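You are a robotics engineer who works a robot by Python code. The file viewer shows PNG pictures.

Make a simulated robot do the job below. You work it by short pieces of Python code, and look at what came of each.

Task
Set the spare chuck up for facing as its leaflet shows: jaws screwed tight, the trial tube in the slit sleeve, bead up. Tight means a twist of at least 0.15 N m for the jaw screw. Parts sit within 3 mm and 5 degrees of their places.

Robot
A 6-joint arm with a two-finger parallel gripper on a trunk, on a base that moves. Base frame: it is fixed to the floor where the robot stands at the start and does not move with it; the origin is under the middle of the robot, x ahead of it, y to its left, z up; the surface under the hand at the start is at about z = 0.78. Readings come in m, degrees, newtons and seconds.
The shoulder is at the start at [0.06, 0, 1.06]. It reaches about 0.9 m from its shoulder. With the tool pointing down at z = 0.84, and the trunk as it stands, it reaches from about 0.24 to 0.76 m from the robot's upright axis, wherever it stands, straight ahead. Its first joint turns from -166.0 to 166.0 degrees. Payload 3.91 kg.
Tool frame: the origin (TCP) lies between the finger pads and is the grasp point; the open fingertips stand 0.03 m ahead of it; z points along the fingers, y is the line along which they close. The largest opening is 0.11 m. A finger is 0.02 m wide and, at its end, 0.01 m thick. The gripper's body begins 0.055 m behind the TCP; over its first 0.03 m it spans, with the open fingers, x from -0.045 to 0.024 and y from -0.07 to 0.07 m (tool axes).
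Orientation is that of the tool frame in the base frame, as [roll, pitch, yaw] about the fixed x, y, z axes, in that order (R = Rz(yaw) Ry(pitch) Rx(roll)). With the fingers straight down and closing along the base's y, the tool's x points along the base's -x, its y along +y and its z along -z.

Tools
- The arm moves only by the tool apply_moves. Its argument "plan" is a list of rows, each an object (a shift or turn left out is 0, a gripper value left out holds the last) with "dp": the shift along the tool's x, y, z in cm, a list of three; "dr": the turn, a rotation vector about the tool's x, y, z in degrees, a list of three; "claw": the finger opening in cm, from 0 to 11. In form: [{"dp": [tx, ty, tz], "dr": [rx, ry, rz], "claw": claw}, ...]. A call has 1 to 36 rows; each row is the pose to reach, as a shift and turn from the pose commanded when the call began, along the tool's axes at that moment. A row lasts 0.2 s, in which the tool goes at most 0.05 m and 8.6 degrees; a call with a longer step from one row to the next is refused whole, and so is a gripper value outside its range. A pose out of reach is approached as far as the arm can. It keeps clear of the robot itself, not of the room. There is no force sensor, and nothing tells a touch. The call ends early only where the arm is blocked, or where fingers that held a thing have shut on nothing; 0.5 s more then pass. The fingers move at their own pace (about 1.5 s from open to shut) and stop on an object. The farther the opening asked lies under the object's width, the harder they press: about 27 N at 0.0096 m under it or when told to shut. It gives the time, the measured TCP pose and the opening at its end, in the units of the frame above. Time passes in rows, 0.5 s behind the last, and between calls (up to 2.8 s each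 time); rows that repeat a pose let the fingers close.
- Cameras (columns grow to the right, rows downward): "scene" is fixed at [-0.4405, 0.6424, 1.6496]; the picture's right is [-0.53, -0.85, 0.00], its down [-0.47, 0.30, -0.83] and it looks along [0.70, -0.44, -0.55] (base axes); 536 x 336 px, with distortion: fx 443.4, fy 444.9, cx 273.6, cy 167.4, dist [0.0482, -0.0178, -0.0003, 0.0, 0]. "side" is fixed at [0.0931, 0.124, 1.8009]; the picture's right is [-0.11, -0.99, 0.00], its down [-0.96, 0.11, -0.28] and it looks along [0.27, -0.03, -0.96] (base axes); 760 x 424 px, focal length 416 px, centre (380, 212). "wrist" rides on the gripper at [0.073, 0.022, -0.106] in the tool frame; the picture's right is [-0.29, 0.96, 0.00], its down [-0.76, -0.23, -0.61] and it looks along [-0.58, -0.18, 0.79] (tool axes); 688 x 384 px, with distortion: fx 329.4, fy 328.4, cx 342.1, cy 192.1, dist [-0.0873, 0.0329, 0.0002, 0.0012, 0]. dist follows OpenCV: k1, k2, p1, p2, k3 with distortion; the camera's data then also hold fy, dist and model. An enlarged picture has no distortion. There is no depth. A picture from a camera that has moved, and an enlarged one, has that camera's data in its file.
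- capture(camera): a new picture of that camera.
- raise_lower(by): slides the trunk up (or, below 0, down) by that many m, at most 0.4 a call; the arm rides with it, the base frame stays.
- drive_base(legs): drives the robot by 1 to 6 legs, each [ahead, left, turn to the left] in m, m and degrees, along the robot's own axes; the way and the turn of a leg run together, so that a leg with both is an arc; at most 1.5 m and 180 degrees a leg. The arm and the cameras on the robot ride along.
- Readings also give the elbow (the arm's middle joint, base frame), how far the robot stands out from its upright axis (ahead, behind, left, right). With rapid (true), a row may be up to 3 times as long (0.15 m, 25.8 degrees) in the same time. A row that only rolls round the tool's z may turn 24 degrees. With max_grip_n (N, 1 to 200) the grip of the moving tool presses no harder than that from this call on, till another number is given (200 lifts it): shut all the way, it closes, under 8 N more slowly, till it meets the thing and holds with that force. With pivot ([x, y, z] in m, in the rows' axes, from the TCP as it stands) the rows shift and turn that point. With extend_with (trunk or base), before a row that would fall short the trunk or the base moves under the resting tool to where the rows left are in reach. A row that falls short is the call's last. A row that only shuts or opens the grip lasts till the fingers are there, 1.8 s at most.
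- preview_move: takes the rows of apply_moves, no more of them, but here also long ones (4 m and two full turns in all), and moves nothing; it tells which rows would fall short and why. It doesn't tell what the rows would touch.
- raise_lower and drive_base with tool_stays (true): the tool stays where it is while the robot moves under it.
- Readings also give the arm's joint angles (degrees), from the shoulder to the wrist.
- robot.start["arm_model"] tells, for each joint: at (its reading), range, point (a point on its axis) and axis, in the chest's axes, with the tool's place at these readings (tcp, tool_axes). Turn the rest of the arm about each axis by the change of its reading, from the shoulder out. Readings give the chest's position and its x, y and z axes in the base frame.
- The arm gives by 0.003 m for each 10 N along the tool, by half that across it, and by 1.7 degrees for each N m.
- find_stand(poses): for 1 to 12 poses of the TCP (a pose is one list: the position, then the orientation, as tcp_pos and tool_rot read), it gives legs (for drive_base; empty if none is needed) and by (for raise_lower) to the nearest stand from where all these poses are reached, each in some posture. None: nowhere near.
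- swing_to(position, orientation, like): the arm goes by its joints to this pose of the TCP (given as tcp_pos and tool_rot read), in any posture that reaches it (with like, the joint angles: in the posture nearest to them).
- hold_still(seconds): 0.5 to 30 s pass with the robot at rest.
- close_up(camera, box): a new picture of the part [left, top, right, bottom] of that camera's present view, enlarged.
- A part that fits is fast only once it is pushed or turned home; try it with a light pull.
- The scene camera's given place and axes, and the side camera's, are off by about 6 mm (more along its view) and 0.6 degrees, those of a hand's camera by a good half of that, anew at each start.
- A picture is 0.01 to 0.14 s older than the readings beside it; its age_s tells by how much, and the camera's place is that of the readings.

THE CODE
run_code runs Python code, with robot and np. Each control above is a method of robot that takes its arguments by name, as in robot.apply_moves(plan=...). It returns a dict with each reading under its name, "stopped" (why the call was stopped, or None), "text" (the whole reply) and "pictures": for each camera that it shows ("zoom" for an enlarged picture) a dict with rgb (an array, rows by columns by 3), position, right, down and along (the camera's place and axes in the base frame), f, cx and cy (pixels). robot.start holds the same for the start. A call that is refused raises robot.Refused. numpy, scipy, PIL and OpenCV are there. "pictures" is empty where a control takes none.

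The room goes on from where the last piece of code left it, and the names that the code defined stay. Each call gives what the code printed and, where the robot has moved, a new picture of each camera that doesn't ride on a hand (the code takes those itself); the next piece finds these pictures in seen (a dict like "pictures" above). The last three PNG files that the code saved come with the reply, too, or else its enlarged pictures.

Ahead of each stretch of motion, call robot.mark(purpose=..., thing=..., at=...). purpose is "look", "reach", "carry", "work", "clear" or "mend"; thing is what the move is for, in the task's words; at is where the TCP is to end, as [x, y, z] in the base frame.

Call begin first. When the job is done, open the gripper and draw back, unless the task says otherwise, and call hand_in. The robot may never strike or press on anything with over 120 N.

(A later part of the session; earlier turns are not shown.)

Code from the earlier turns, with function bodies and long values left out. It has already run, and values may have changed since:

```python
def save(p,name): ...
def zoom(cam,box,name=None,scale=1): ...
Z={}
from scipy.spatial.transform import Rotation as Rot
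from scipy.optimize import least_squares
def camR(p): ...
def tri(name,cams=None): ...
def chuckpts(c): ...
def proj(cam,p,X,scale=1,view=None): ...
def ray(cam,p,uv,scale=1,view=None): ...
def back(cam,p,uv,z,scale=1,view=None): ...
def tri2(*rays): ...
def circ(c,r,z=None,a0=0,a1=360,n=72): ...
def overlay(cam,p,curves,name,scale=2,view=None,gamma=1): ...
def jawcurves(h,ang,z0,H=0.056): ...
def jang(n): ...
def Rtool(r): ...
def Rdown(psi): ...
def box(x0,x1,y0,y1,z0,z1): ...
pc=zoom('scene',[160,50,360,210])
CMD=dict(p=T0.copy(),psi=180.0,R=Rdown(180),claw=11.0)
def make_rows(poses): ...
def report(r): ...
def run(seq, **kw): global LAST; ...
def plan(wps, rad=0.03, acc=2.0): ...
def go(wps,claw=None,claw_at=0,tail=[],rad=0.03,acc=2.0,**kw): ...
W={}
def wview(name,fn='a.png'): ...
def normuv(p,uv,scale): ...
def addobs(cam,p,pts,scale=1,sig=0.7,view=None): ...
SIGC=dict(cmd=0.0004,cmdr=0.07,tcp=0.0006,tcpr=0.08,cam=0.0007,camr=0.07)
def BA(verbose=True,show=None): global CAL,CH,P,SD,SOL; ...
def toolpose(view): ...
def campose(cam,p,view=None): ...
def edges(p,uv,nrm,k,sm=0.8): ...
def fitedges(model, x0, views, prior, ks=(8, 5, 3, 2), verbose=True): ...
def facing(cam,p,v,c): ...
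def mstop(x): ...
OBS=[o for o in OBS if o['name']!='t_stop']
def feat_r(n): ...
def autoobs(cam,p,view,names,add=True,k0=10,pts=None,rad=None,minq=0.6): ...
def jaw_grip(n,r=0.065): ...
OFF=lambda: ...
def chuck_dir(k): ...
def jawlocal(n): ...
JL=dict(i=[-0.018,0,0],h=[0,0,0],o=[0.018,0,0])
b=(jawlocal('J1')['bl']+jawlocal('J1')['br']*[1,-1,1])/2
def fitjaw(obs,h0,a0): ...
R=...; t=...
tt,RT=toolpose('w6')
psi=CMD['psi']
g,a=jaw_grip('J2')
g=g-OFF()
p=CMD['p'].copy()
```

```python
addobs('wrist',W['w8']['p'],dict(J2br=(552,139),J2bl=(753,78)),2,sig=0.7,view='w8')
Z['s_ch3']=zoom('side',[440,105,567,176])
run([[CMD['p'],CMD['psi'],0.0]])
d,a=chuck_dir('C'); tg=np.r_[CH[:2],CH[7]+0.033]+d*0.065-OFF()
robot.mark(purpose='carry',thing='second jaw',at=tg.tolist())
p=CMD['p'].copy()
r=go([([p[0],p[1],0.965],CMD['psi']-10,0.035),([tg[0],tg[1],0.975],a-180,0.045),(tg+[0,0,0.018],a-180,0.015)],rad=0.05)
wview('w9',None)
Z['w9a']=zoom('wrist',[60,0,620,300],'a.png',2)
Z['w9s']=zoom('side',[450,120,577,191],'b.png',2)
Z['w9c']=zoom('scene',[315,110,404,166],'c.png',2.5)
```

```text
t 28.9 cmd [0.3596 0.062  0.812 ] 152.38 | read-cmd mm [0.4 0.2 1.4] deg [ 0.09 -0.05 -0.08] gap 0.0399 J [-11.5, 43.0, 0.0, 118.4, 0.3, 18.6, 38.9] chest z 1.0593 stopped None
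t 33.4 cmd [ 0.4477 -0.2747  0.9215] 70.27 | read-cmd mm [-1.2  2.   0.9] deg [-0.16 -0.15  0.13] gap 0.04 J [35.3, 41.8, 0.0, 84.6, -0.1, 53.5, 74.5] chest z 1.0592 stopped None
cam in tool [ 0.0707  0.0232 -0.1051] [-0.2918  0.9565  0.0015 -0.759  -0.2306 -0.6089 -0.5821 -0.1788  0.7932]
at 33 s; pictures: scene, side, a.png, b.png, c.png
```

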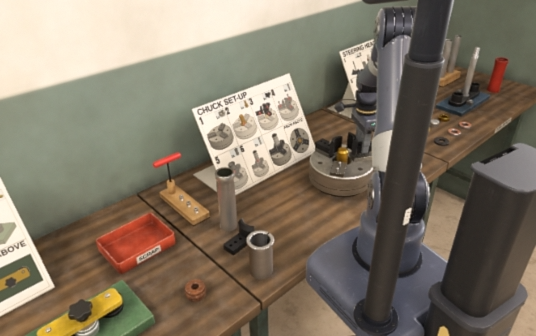

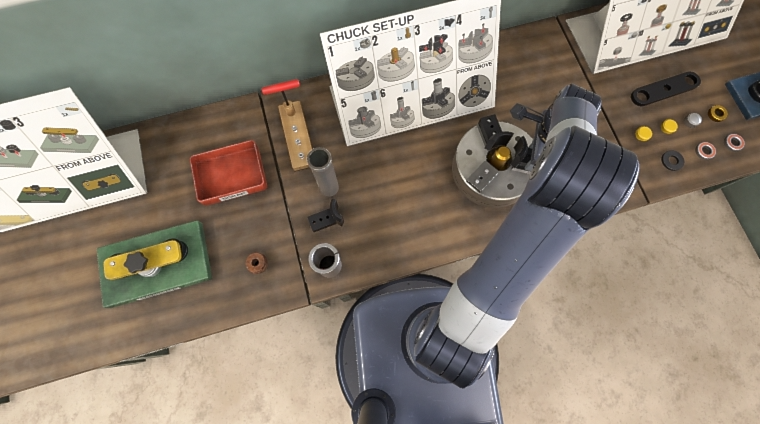

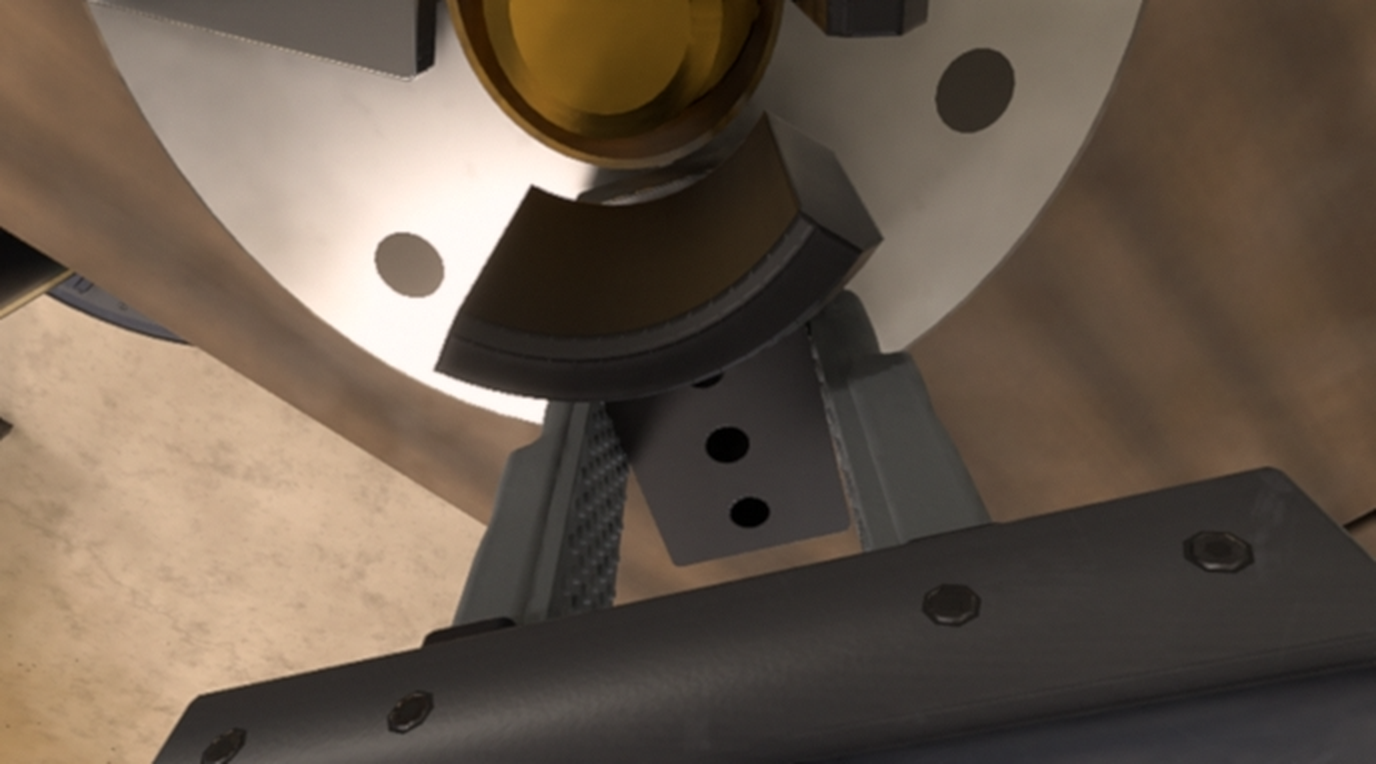

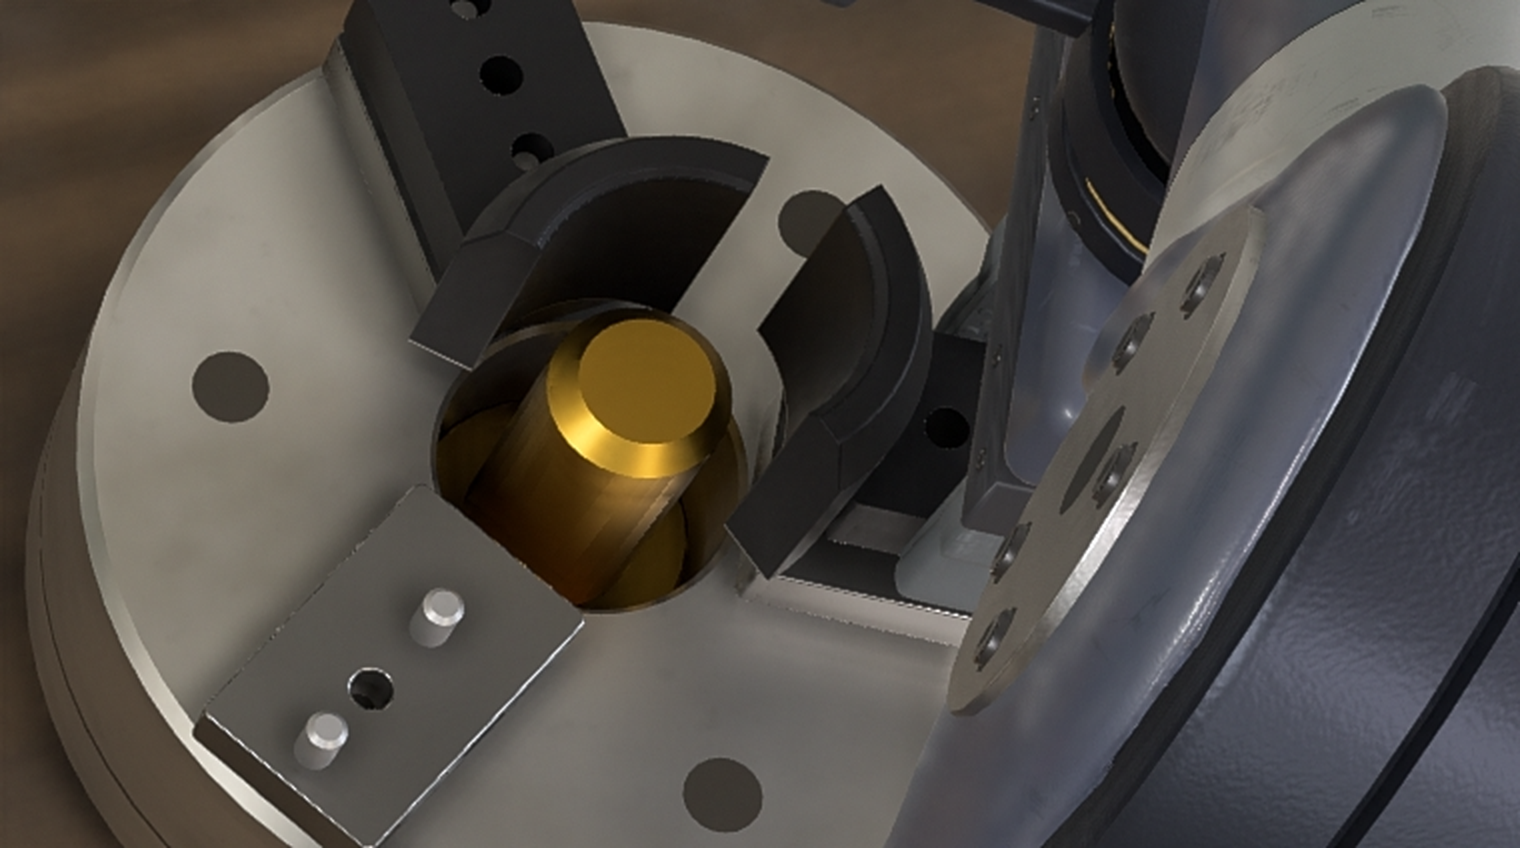

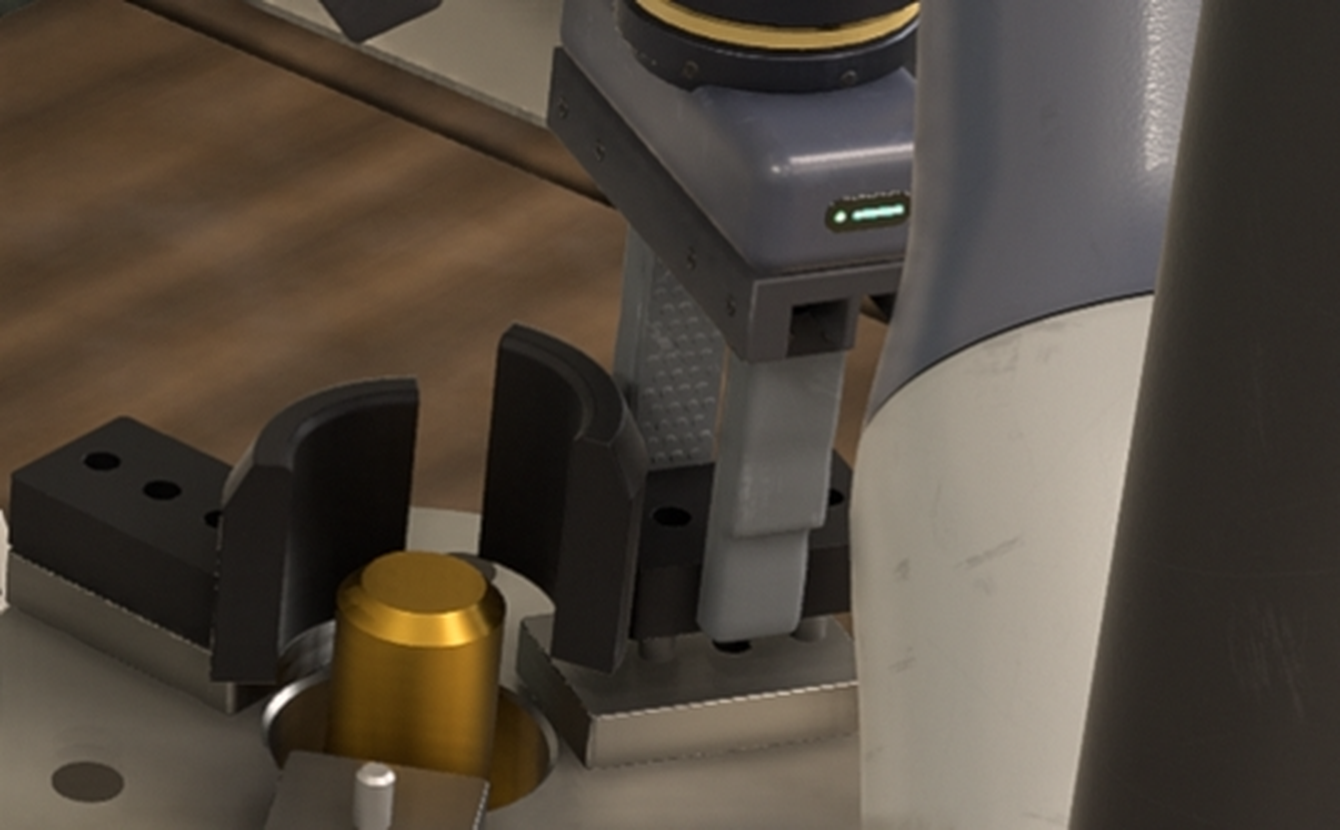

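```python
SIGC.update(cmd=0.0005,cmdr=0.08)
autoobs('wrist',Z['w9a'],'w9',['BC','AC'])
addobs('side',Z['w9s'],dict(T3=(1036,107),T2=(998,356),T1=(982,459)),2,view='w9')
addobs('scene',Z['w9c'],dict(T4=(563,106),T3=(600,149),T2=(691,258),T1=(730,305)),2.5,view='w9')
BA(show=['w','o','c','f','v'])
d,a=chuck_dir('C')
t,R=fitjaw([('wrist',Z['w9a'],'w9',2,dict(h=(727,444),o=(749,512),br=(532,185),bl=(766,110))),('side',Z['w9s'],None,2,dict(i=(946,428),bl=(757,329),br=(724,526))),('scene',Z['w9c'],None,2.5,dict(i=(672,516),bl=(478,555),br=(551,657)))],P['Ch']+[0,0,0.036],a)
for k in 'iho': print(k,(t+R@(np.array(JL[k])-[0,0,0.018])-P['C'+k])*1000)
tt,RT=toolpose('w9');print(RT.T@(t-tt))
```

```text
BC [-1.12 -0.78  1.  ] 1.0 | AC [-1.33 -1.22  1.  ] 1.0 | 
wrist [-4.23  1.15 -1.39] [ 0.57  0.36 -0.11] sd [0.18 0.35 0.64]
off [-0.47  0.47  0.18] [-0.01  0.05  0.  ] sd [0.32 0.33 0.33]
chuck [ 0.4691 -0.2128  0.1787  0.0569  0.0749  0.0929  0.8832  0.8705  0.075   0.8569] sd [0.3 0.3 1.1 0.1 0.1 0.1 0.7 0.7 0.1 0.7]
fing [0.0097 0.03   0.0007] sd [0.1 0.4 0.2]
vw0 [-0.21  0.26 -0.12] [-0.02 -0.04 -0.01] sd [0.37 0.36 0.39]
vw1 [0.01 0.91 0.19] [-0.03  0.03  0.01] sd [0.32 0.32 0.32]
vw2 [-0.43  0.99  0.27] [-0.02  0.12 -0.02] sd [0.31 0.34 0.33]
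vw3 [-1.73  1.36  0.81] [0.06 0.05 0.03] sd [0.33 0.32 0.37]
vw4 [-0.67  0.11  3.71] [ 0.22  0.21 -0.05] sd [0.34 0.32 0.36]
vw5 [-0.47 -0.21 -0.27] [0.14 0.13 0.02] sd [0.37 0.37 0.43]
vw6 [ 0.03  0.56 -0.1 ] [-0.04  0.03 -0.01] sd [0.33 0.33 0.35]
vw8 [-0.91 -0.3   0.31] [-0.06  0.11 -0.01] sd [0.37 0.4  0.42]
vw9 [-0.57  0.33  0.36] [-0.08 -0.05  0.02] sd [0.4  0.37 0.35]
rms 0.4973484661083754 []
res [-0.1  0.1  0.1  0.  -0.3 -0.4 -0.2 -0.1  0.3 -0.   0.3 -0.2  0.5 -0.4 -0.3  0.3 -0.1  0.3  0.1  0.3  0.2 -0.1  0.1]
jaw hole [ 0.4439 -0.2833  0.9059] roll,pitch,yaw [ 0.71 -0.37  0.15]
i [ 0.214  -0.2321  4.5509]
h [ 0.2732 -0.2089 17.335 ]
o [ 0.3164 -0.2301  4.7852]
[-0.0094 -0.      0.016 ]
at 33 s; pictures: none, as the robot has not moved
```

```python
p=CMD['p']+[-0.00027,0.00022,0];psi=CMD['psi']
r=go([(p-[0,0,0.003],psi,0.004),(p-[0,0,0.0205],psi,0.004)],rad=0.001,acc=1)
wview('w10',None)
zoom('wrist',[60,0,620,300],'a.png',2)
zoom('scene',[315,115,404,171],'c.png',2.5);
g,a=jaw_grip('J3');print(g,a)
for psi in (a,a+180):
    for n in ('tube','slv'): print(psi,n,Rdown(psi).T@(P[n]-g))
```

```text
t 35.0 cmd [ 0.4474 -0.2745  0.901 ] 70.27 | read-cmd mm [-0.8  1.1  4.7] deg [-0.03 -0.09  0.13] gap 0.0401 J [35.3, 43.7, 0.0, 84.9, 0.1, 51.3, 74.4] chest z 1.0594 stopped None
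cam in tool [ 0.0715  0.0234 -0.1041] [-0.2932  0.9561  0.0002 -0.7589 -0.2326 -0.6083 -0.5815 -0.1785  0.7937]
[0.3821 0.2315 0.8121] 105.44600818267648
105.44600818267648 tube [-0.0385  0.0792 -0.1565]
105.44600818267648 slv [ 0.0297 -0.1137 -0.0765]
285.44600818267645 tube [ 0.0385 -0.0792 -0.1565]
285.44600818267645 slv [-0.0297  0.1137 -0.0765]
at 35 s; pictures: scene, side, a.png, c.png
```

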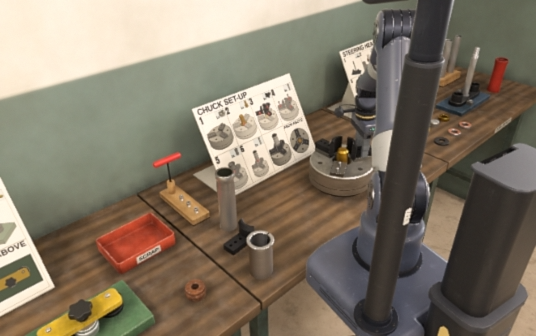

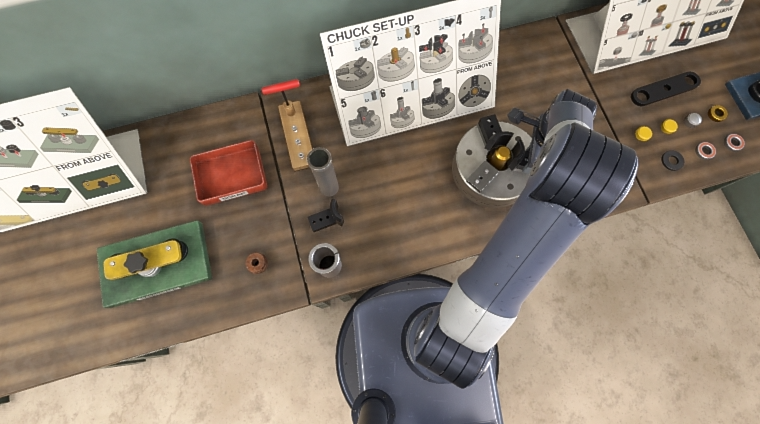

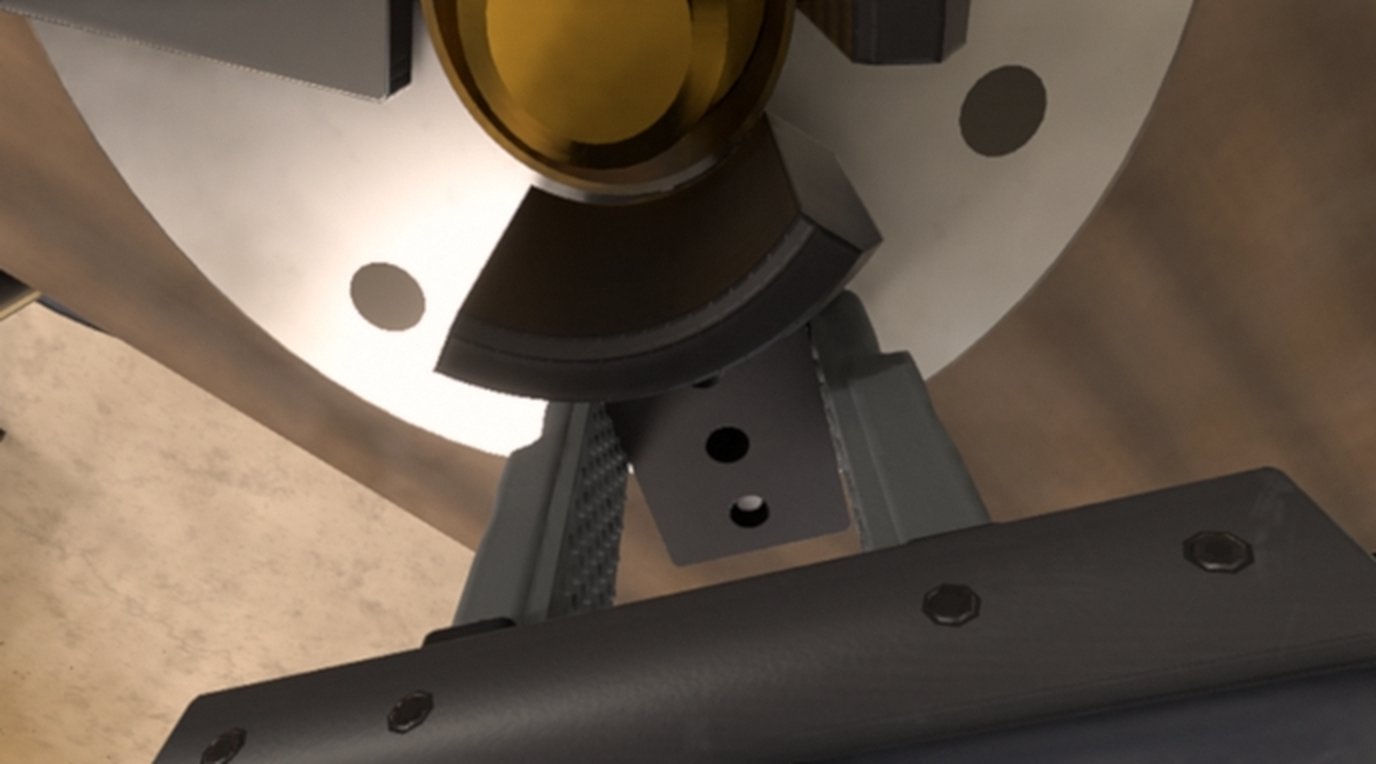

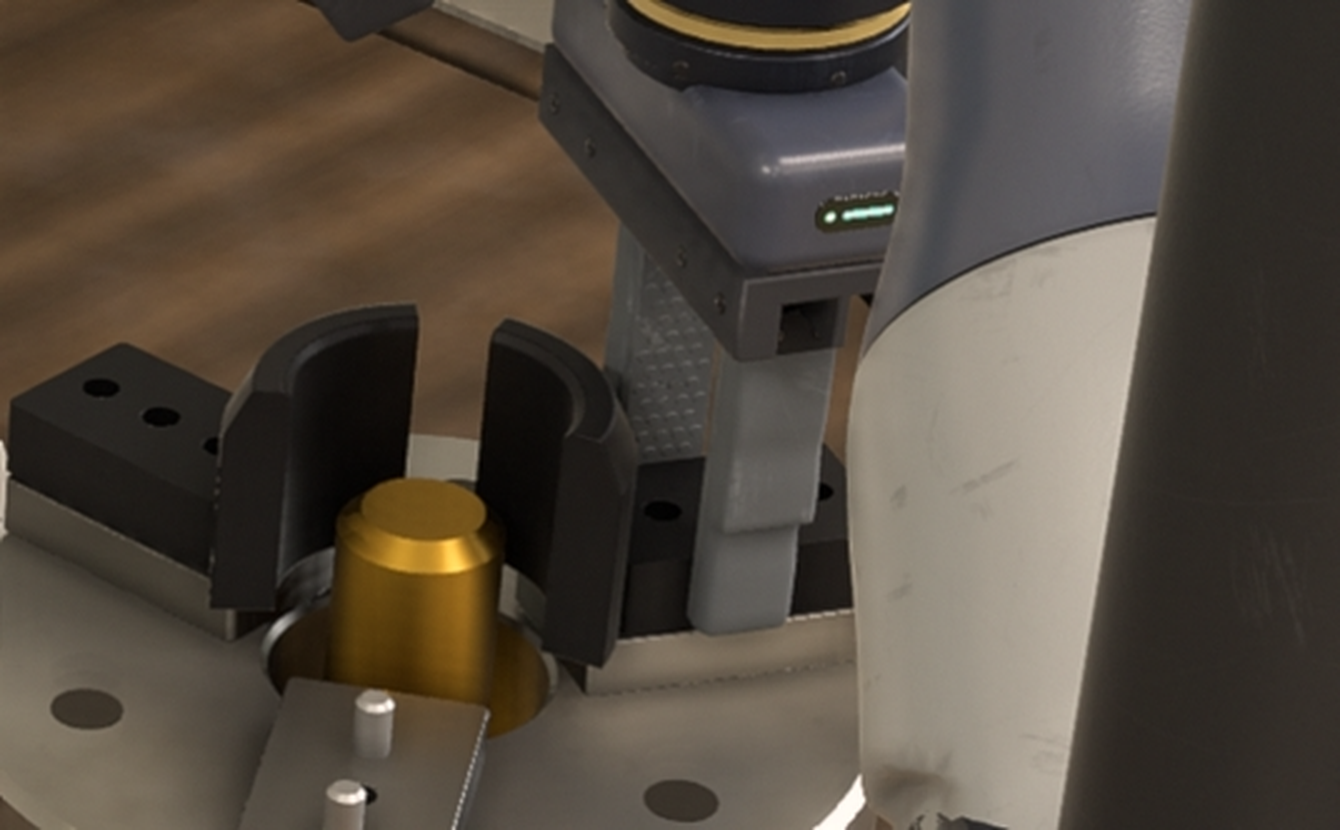

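```python
robot.mark(purpose='clear',thing='second jaw',at=(CMD['p']+[0,0,0.003]).tolist())
run([[CMD['p']+[0,0,0.0035],CMD['psi'],5.4],[CMD['p']+[0,0,0.0035],CMD['psi'],5.4]])
g,a=jaw_grip('J3',0.083);g=g-OFF();print(g,a)
robot.mark(purpose='reach',thing='third jaw',at=g.tolist())
p=CMD['p'].copy()
r=go([([p[0],p[1],0.995],CMD['psi'],0.033),([g[0],g[1],0.99],a,0.048),(g+[0,0,0.03],a,0.04),(g,a,0.015)],rad=0.035)
wview('w11','a.png')
Z['w11a']=zoom('wrist',[200,60,480,275])
o=autoobs('wrist',Z['w11a'],'w11',['J3h','J3o','J3i'])
zoom('scene',[180,150,300,260],'b.png',2);
```

```text
t 35.6 cmd [ 0.4474 -0.2745  0.9045] 70.27 | read-cmd mm [-1.1  1.5  1.4] deg [-0.03 -0.09  0.03] gap 0.054 J [35.3, 43.6, 0.0, 85.0, 0.1, 51.4, 74.4] chest z 1.0592 stopped None
[0.3778 0.2484 0.8119] 105.44600818267648
t 40.8 cmd [0.3778 0.2484 0.8119] 105.45 | read-cmd mm [-1.1  0.6  2.5] deg [ 0.07  0.12 -0.25] gap 0.054 J [-37.9, 48.6, 0.0, 100.2, 0.3, 31.2, 112.4] chest z 1.0592 stopped None
cam in tool [ 0.0712  0.0218 -0.1055] [-0.2895  0.9572 -0.0019 -0.76   -0.2311 -0.6075 -0.5819 -0.1744  0.7943]
J3h [-1.42 -6.5   1.  ] 1.0 | J3o [-1.33 -6.19  0.98] 1.0 | J3i [-0.87 -6.19  0.98] 1.0 |
at 41 s; pictures: scene, side, a.png, b.png
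```

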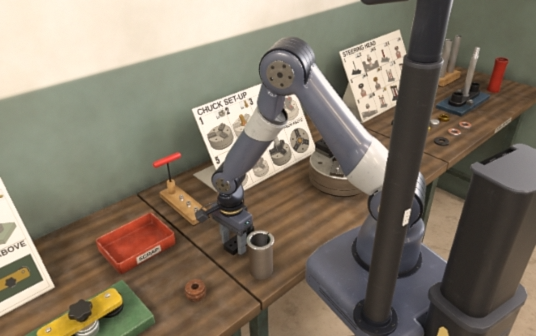

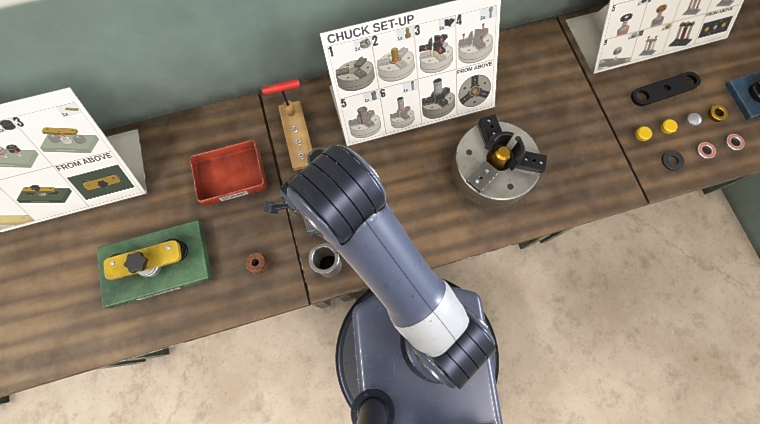

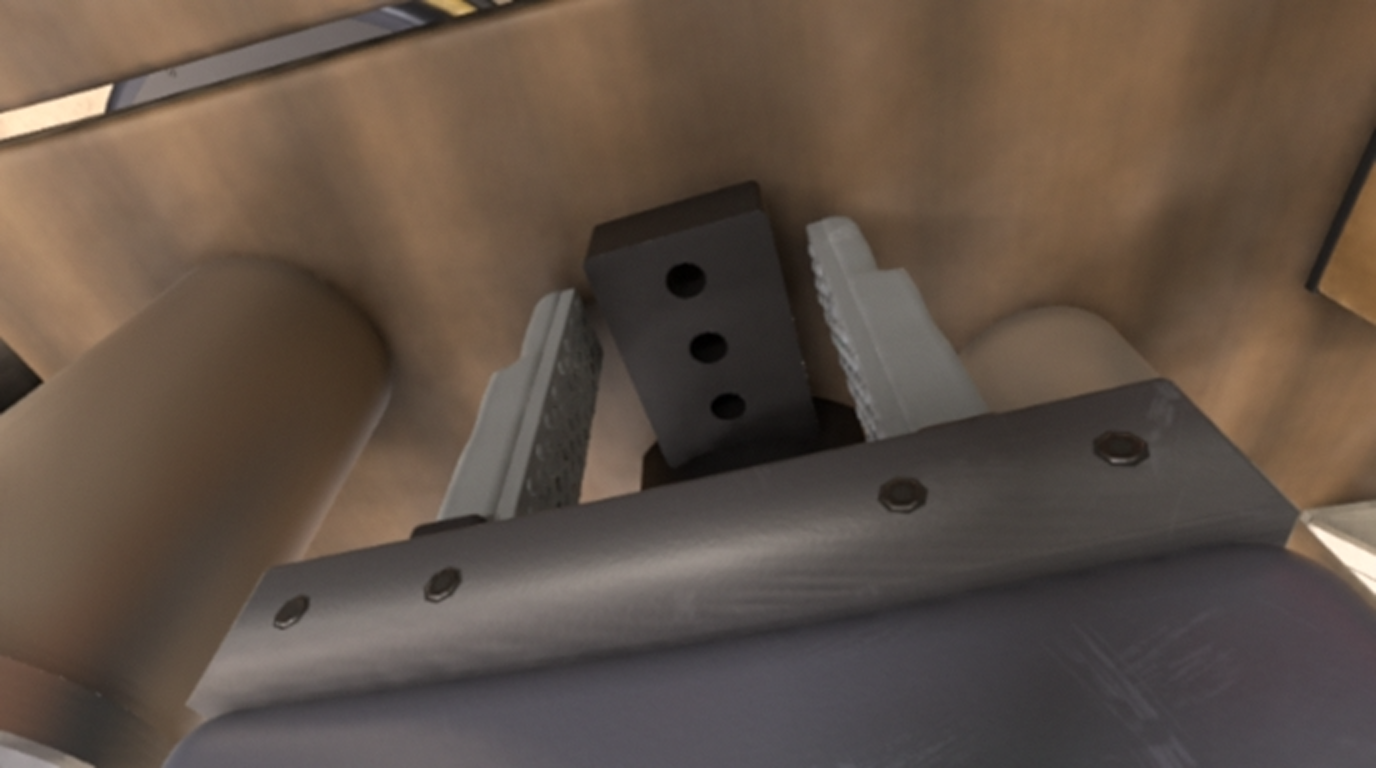

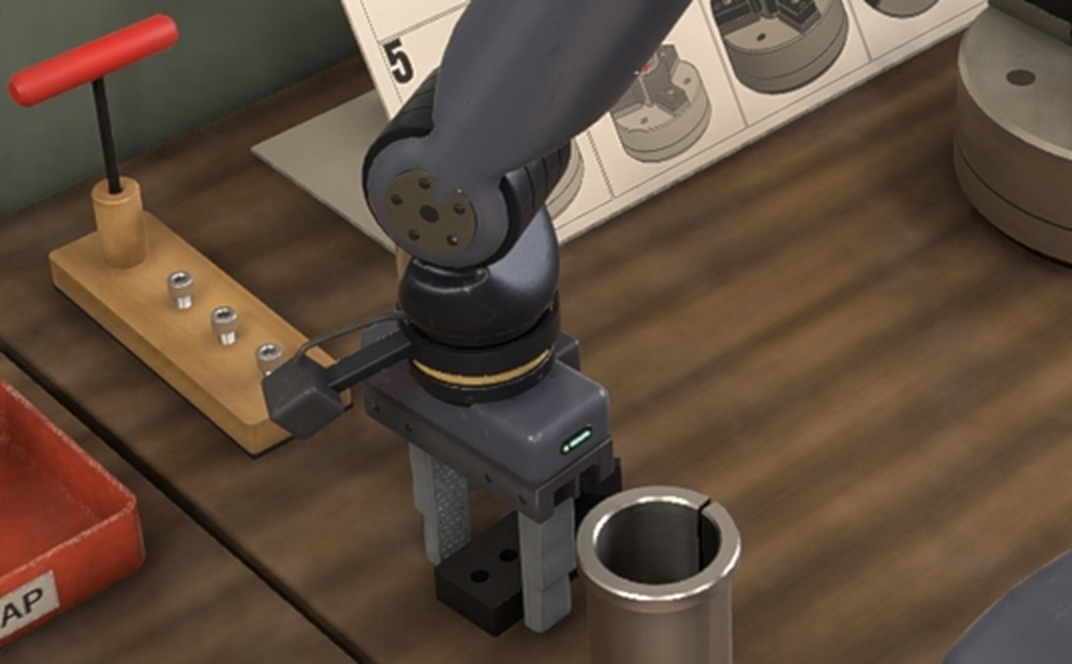

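```python
run([[CMD['p'],CMD['psi'],0.0]])
d,a=chuck_dir('B'); tg=np.r_[CH[:2],CH[7]+0.034]+d*0.083-OFF()
robot.mark(purpose='carry',thing='third jaw',at=tg.tolist())
p=CMD['p'].copy()
r=go([([p[0],p[1],0.985],CMD['psi'],0.035),([tg[0],tg[1],0.97],a,0.045),(tg+[0,0,0.018],a,0.015)],rad=0.04)
wview('w12',None)
Z['w12a']=zoom('wrist',[60,0,620,300],'a.png',2)
Z['w12s']=zoom('side',[420,130,547,201],'b.png',2)
Z['w12c']=zoom('scene',[295,118,384,174],'c.png',2.5)
```

```text
t 41.6 cmd [0.3778 0.2484 0.8119] 105.45 | read-cmd mm [-0.4  1.1  2.4] deg [-0.05  0.19 -0.25] gap 0.0399 J [-37.9, 48.7, 0.0, 100.1, 0.2, 31.3, 112.5] chest z 1.0592 stopped None
t 45.8 cmd [ 0.416  -0.1499  0.9223] 130.24 | read-cmd mm [-0.7 -0.9 -0.2] deg [0.26 0.62 0.06] gap 0.0399 J [23.0, 32.1, 0.0, 102.3, 0.1, 46.1, 26.7] chest z 1.0589 stopped None
cam in tool [ 0.0739  0.0214 -0.1055] [-0.2917  0.9565 -0.0034 -0.758  -0.2334 -0.609  -0.5833 -0.1751  0.7932]
at 46 s; pictures: scene, side, a.png, b.png, c.png
```

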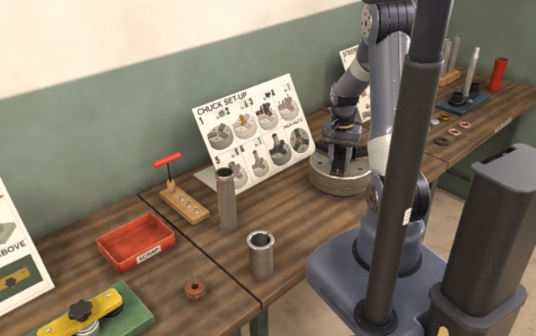

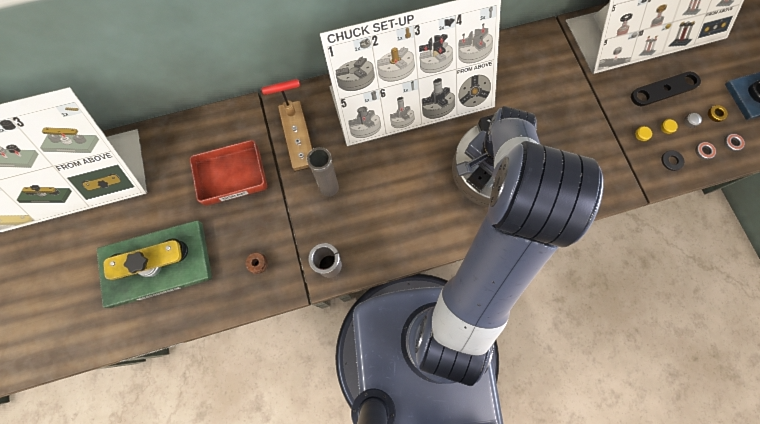

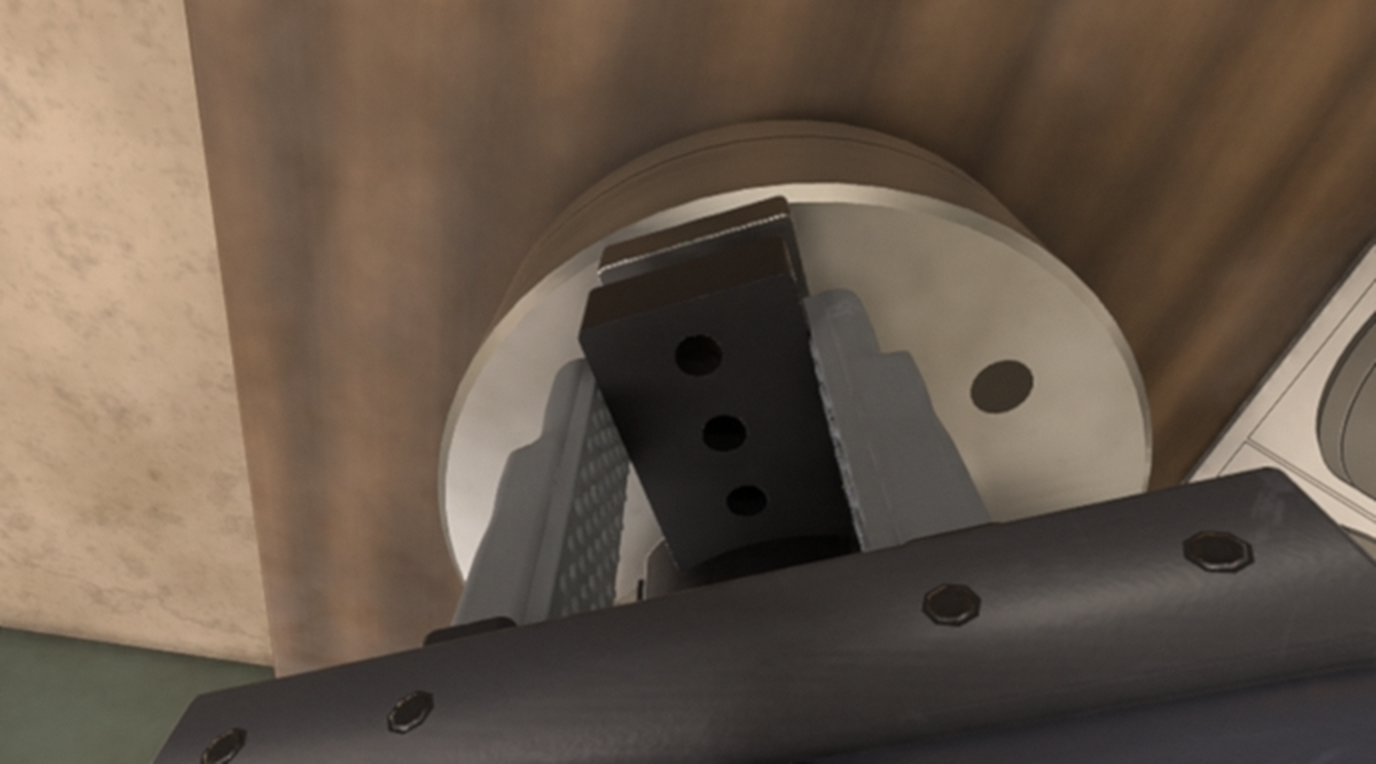

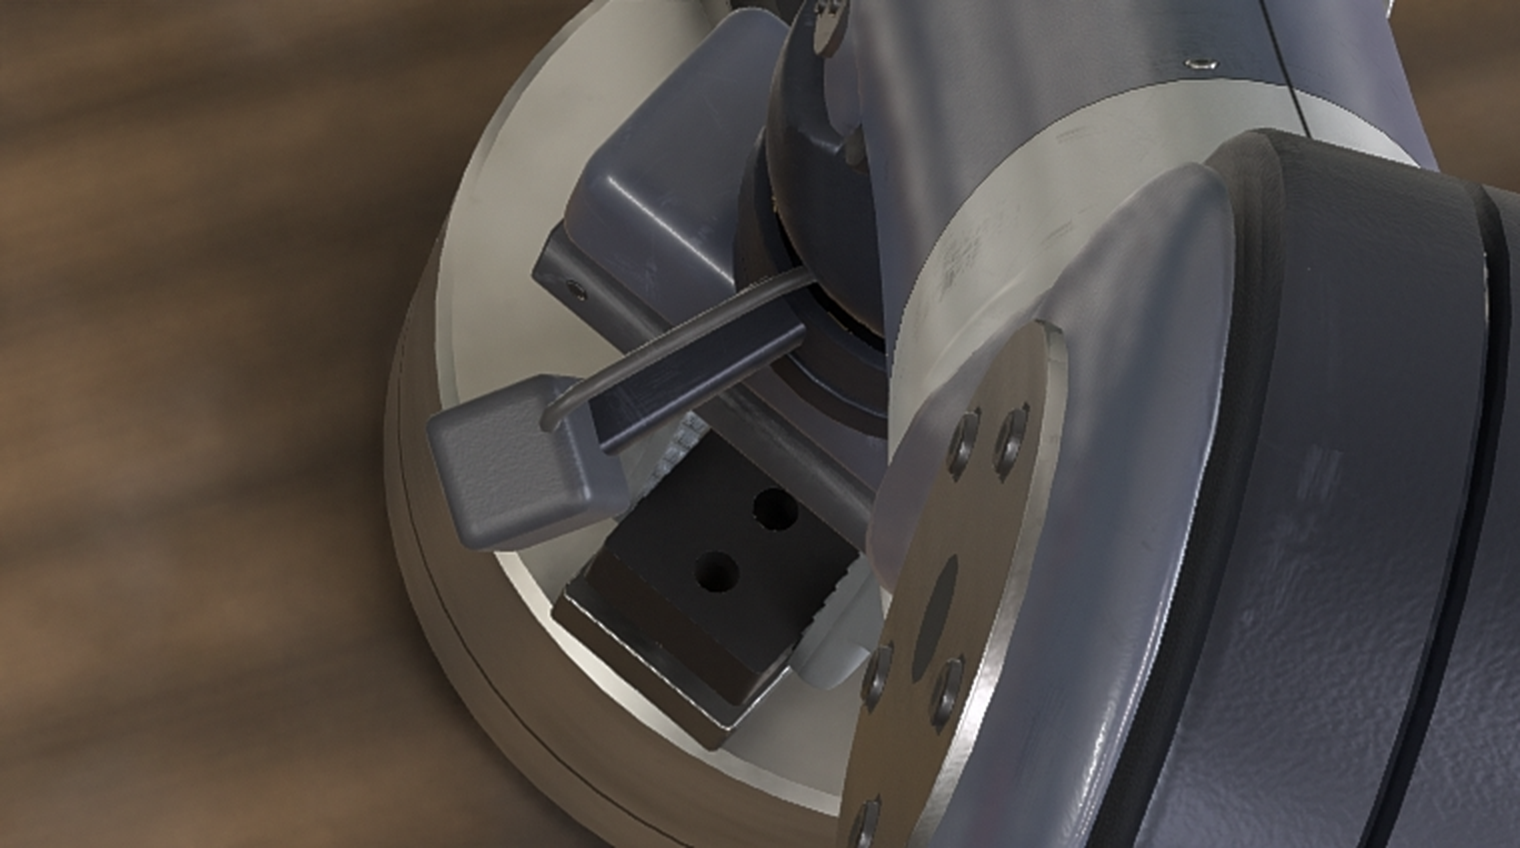

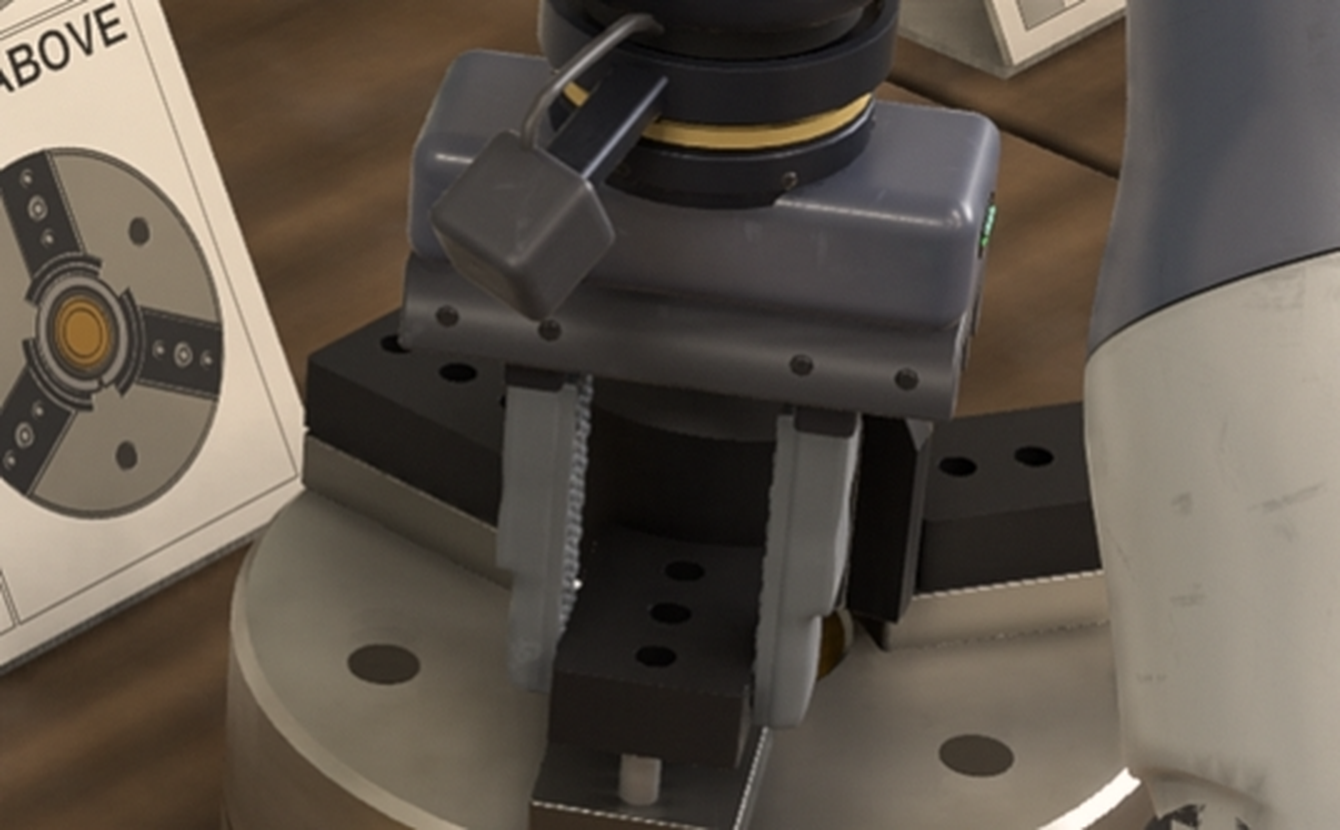

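```python
W['w12']['loose']=3
autoobs('wrist',Z['w12a'],'w12',['AB'])
addobs('side',Z['w12s'],dict(T4=(576,290)),2,view='w12')
addobs('scene',Z['w12c'],dict(T4=(447,316),T3=(548,329),T2=(801,364),T1=(905,378)),2.5,view='w12')
BA(show=['w','o','c','f','vw1','pS','ph'])
d,a=chuck_dir('B')
t,R=fitjaw([('wrist',Z['w12a'],'w12',2,dict(o=(698,355),h=(724,433),i=(746,500))),('side',Z['w12s'],None,2,dict(h=(775,510),o=(716,572))),('scene',Z['w12c'],None,2.5,dict(i=(684,570),h=(670,613),o=(655,656)))],P['Bh']+[0,0,0.036],a)
for k in 'iho': print(k,(t+R@(np.array(JL[k])-[0,0,0.018])-P['B'+k])*1000)
tt,RT=toolpose('w12');print(RT.T@(t-tt))
```

```text
AB [2.93 0.06 1.  ] 1.0 | 
wrist [-4.21  1.13 -1.37] [ 0.56  0.36 -0.11] sd [0.17 0.35 0.6 ]
off [-0.55  0.36  0.33] [ 0.    0.06 -0.01] sd [0.3  0.31 0.31]
chuck [ 0.4691 -0.2129  0.1787  0.0569  0.075   0.093   0.8831  0.8704  0.075   0.8568] sd [0.3 0.3 1.  0.1 0.1 0.1 0.7 0.7 0.1 0.7]
fing [0.0097 0.03   0.0007] sd [0.1 0.4 0.2]
vw1 [-0.08  0.96  0.26] [-0.03  0.04  0.01] sd [0.3  0.29 0.31]
vw11 [-0.39 -0.22  1.45] [ 0.04  0.05 -0.13] sd [0.38 0.45 0.54]
vw12 [-0.87 -0.54 -0.09] [ 0.2   0.45 -0.01] sd [0.36 0.35 0.39]
pS1 [0.5518 0.2782 0.8173] sd [0.6 0.5 1. ]
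pS2 [0.5912 0.2848 0.8173] sd [0.6 0.5 1. ]
pS3 [0.6307 0.2911 0.8173] sd [0.7 0.5 1. ]
phand [0.6855 0.3002 0.9231] sd [1.  0.6 1.2]
phold [0.6859 0.3001 0.8436] sd [1.  0.6 1.3]
rms 0.48967777598485995 []
res [ 0.1 -0.  -0.1 -0.1  0.   0.2  0.1 -0.1 -0.1  0.1 -0.   0.1 -0.1 -0.1  0.1  0.1 -0.  -0.4 -0. ]
jaw hole [ 0.4199 -0.1562  0.9047] roll,pitch,yaw [-0.   -1.12 -0.11]
i [-1.0768 -0.324   3.2758]
h [-1.012  -0.345  16.2989]
o [-0.9779 -0.3296  3.9769]
[-0.0076 -0.0001  0.0174]
at 46 s; pictures: none, as the robot has not moved
```

```python
p=CMD['p']+[0.001,0.0003,0];psi=CMD['psi']
r=go([(p-[0,0,0.002],psi,0.003),(p-[0,0,0.0195],psi,0.004)],rad=0.001,acc=1)
wview('w13',None)
zoom('wrist',[60,0,620,300],'a.png',2)
zoom('scene',[295,130,384,186],'c.png',2.5);
pl=tri2(ray('side',robot.start['pictures']['side'],(320,34)),ray('scene',pc,(252,243),2));print('leaflet top left',pl)
pl2=tri2(ray('side',Z['w3s'],(654,22),2),ray('scene',Z['c_chuck'],(280,172),2.5));print('leaflet low right',pl2)
```

```text
t 47.5 cmd [ 0.417  -0.1496  0.9028] 130.24 | read-cmd mm [-1.3  0.8  3. ] deg [-0.52 -0.31 -0.14] gap 0.0399 J [22.7, 33.9, 0.0, 103.4, -0.4, 42.1, 27.5] chest z 1.0591 stopped None
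cam in tool [ 0.0704  0.0212 -0.1051] [-0.2901  0.957  -0.0011 -0.7593 -0.2309 -0.6083 -0.5824 -0.1756  0.7937]
leaflet top left [0.7244 0.185  1.0458]
leaflet low right [ 0.6541 -0.2545  0.7829]
at 48 s; pictures: scene, side, a.png, c.png
```

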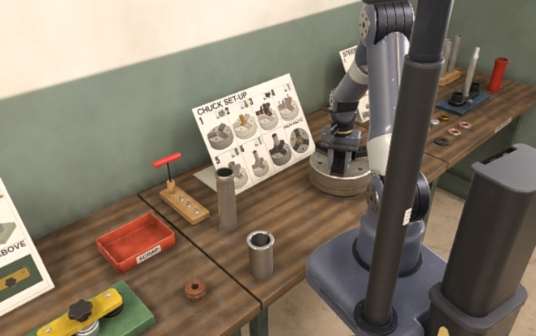

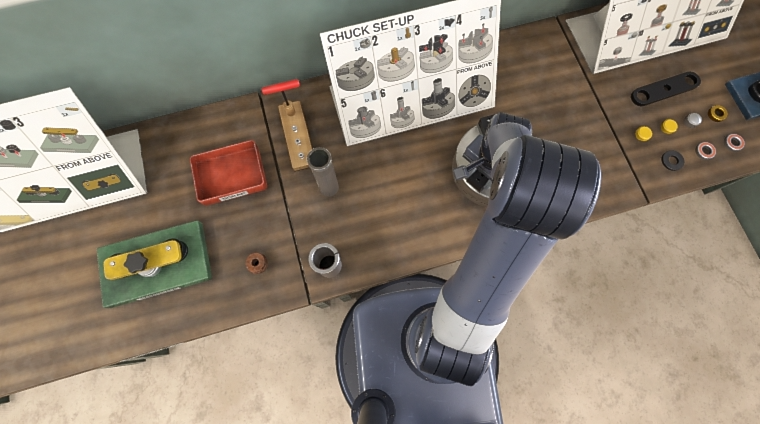

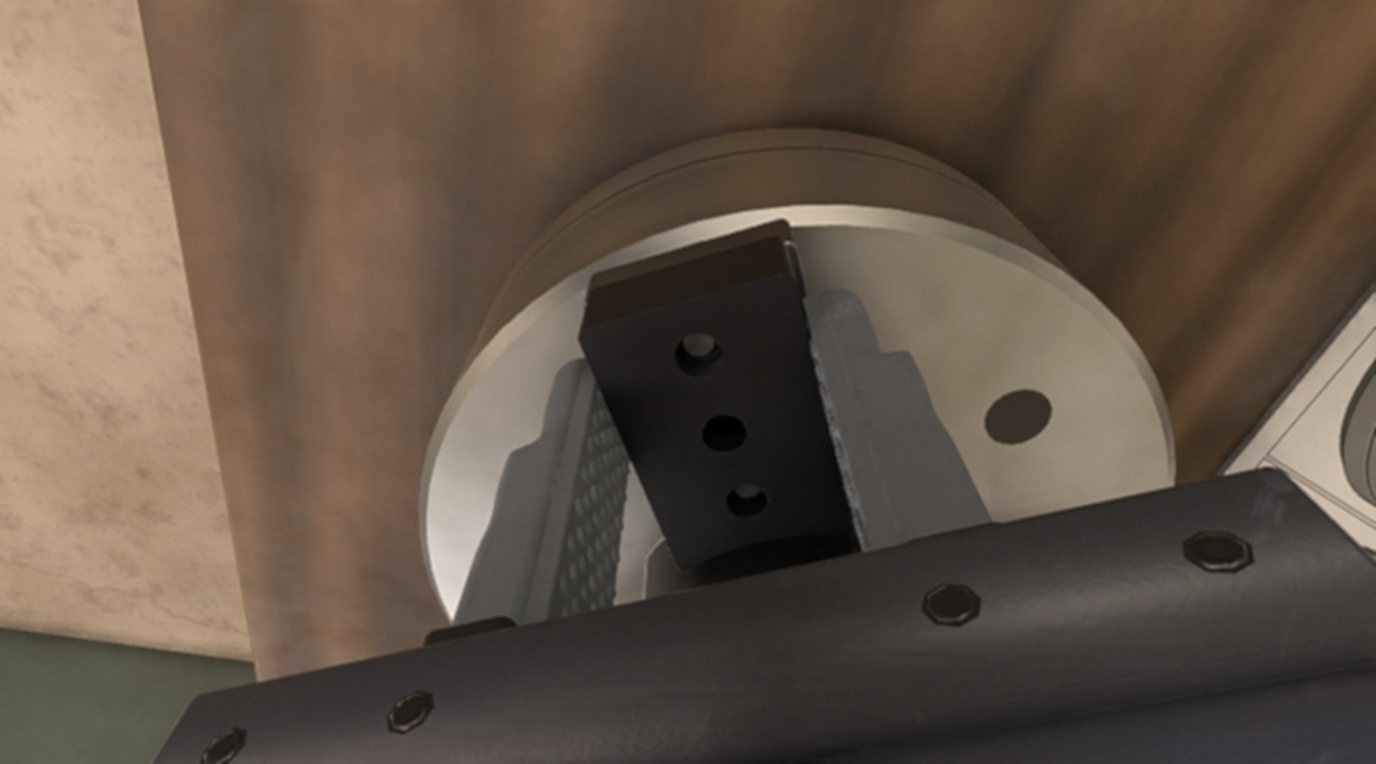

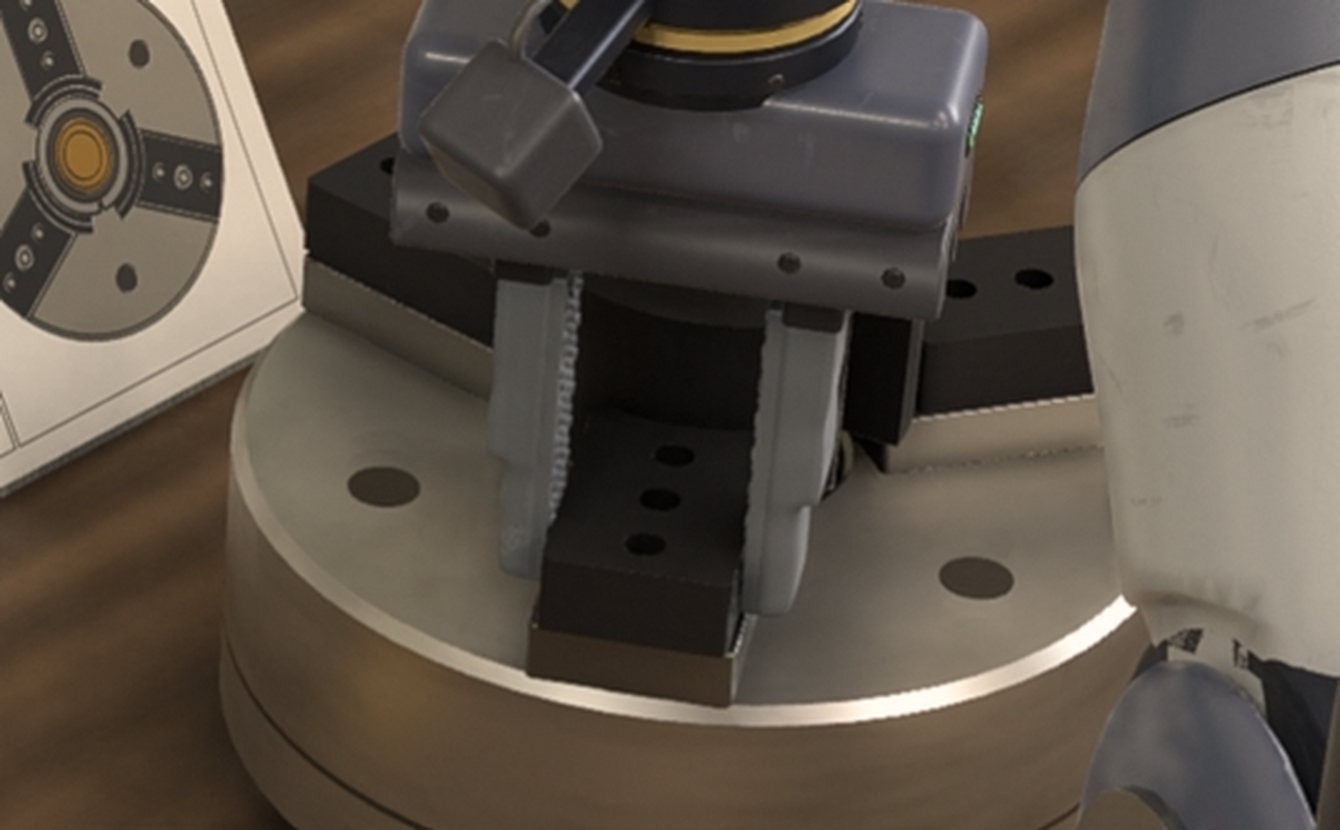

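```python
robot.mark(purpose='clear',thing='third jaw',at=(CMD['p']+[0,0,0.003]).tolist())
run([[CMD['p']+[0,0,0.003],CMD['psi'],5.2],[CMD['p']+[0,0,0.003],CMD['psi'],5.2]])
g=P['S1']+[0,0,0.023]-OFF()
robot.mark(purpose='reach',thing='first jaw screw',at=g.tolist())
p=CMD['p'].copy()
r=go([([p[0],p[1],0.99],CMD['psi'],0.033),([g[0],g[1],0.99],189,0.048),(g+[0,0,0.022],189,0.035)],rad=0.035,claw=2.4,claw_at=5)
wview('w14','a.png')
Z['w14a']=zoom('wrist',[270,70,440,260],'b.png',2)
Z['s_ch4']=zoom('side',[440,112,560,202],'c.png',2)
```

```text
t 49.1 cmd [ 0.417  -0.1496  0.9058] 130.24 | read-cmd mm [-2.  -0.2  0.4] deg [-0.35  0.1   0.06] gap 0.0519 J [22.8, 34.0, 0.0, 103.3, -0.4, 42.6, 27.4] chest z 1.0589 stopped None
t 53.5 cmd [0.5523 0.2778 0.8619] 189.0 | read-cmd mm [-1.5 -2.6 -1. ] deg [ 0.   0.  -0.2] gap 0.0238 J [-29.2, 58.8, 0.0, 64.0, 0.2, 57.2, 20.2] chest z 1.0599 stopped None
cam in tool [ 0.0714  0.0217 -0.1063] [-0.2894  0.9572 -0.002  -0.7601 -0.2311 -0.6073 -0.5818 -0.1742  0.7945]
at 54 s; pictures: scene, side, a.png, b.png, c.png
```

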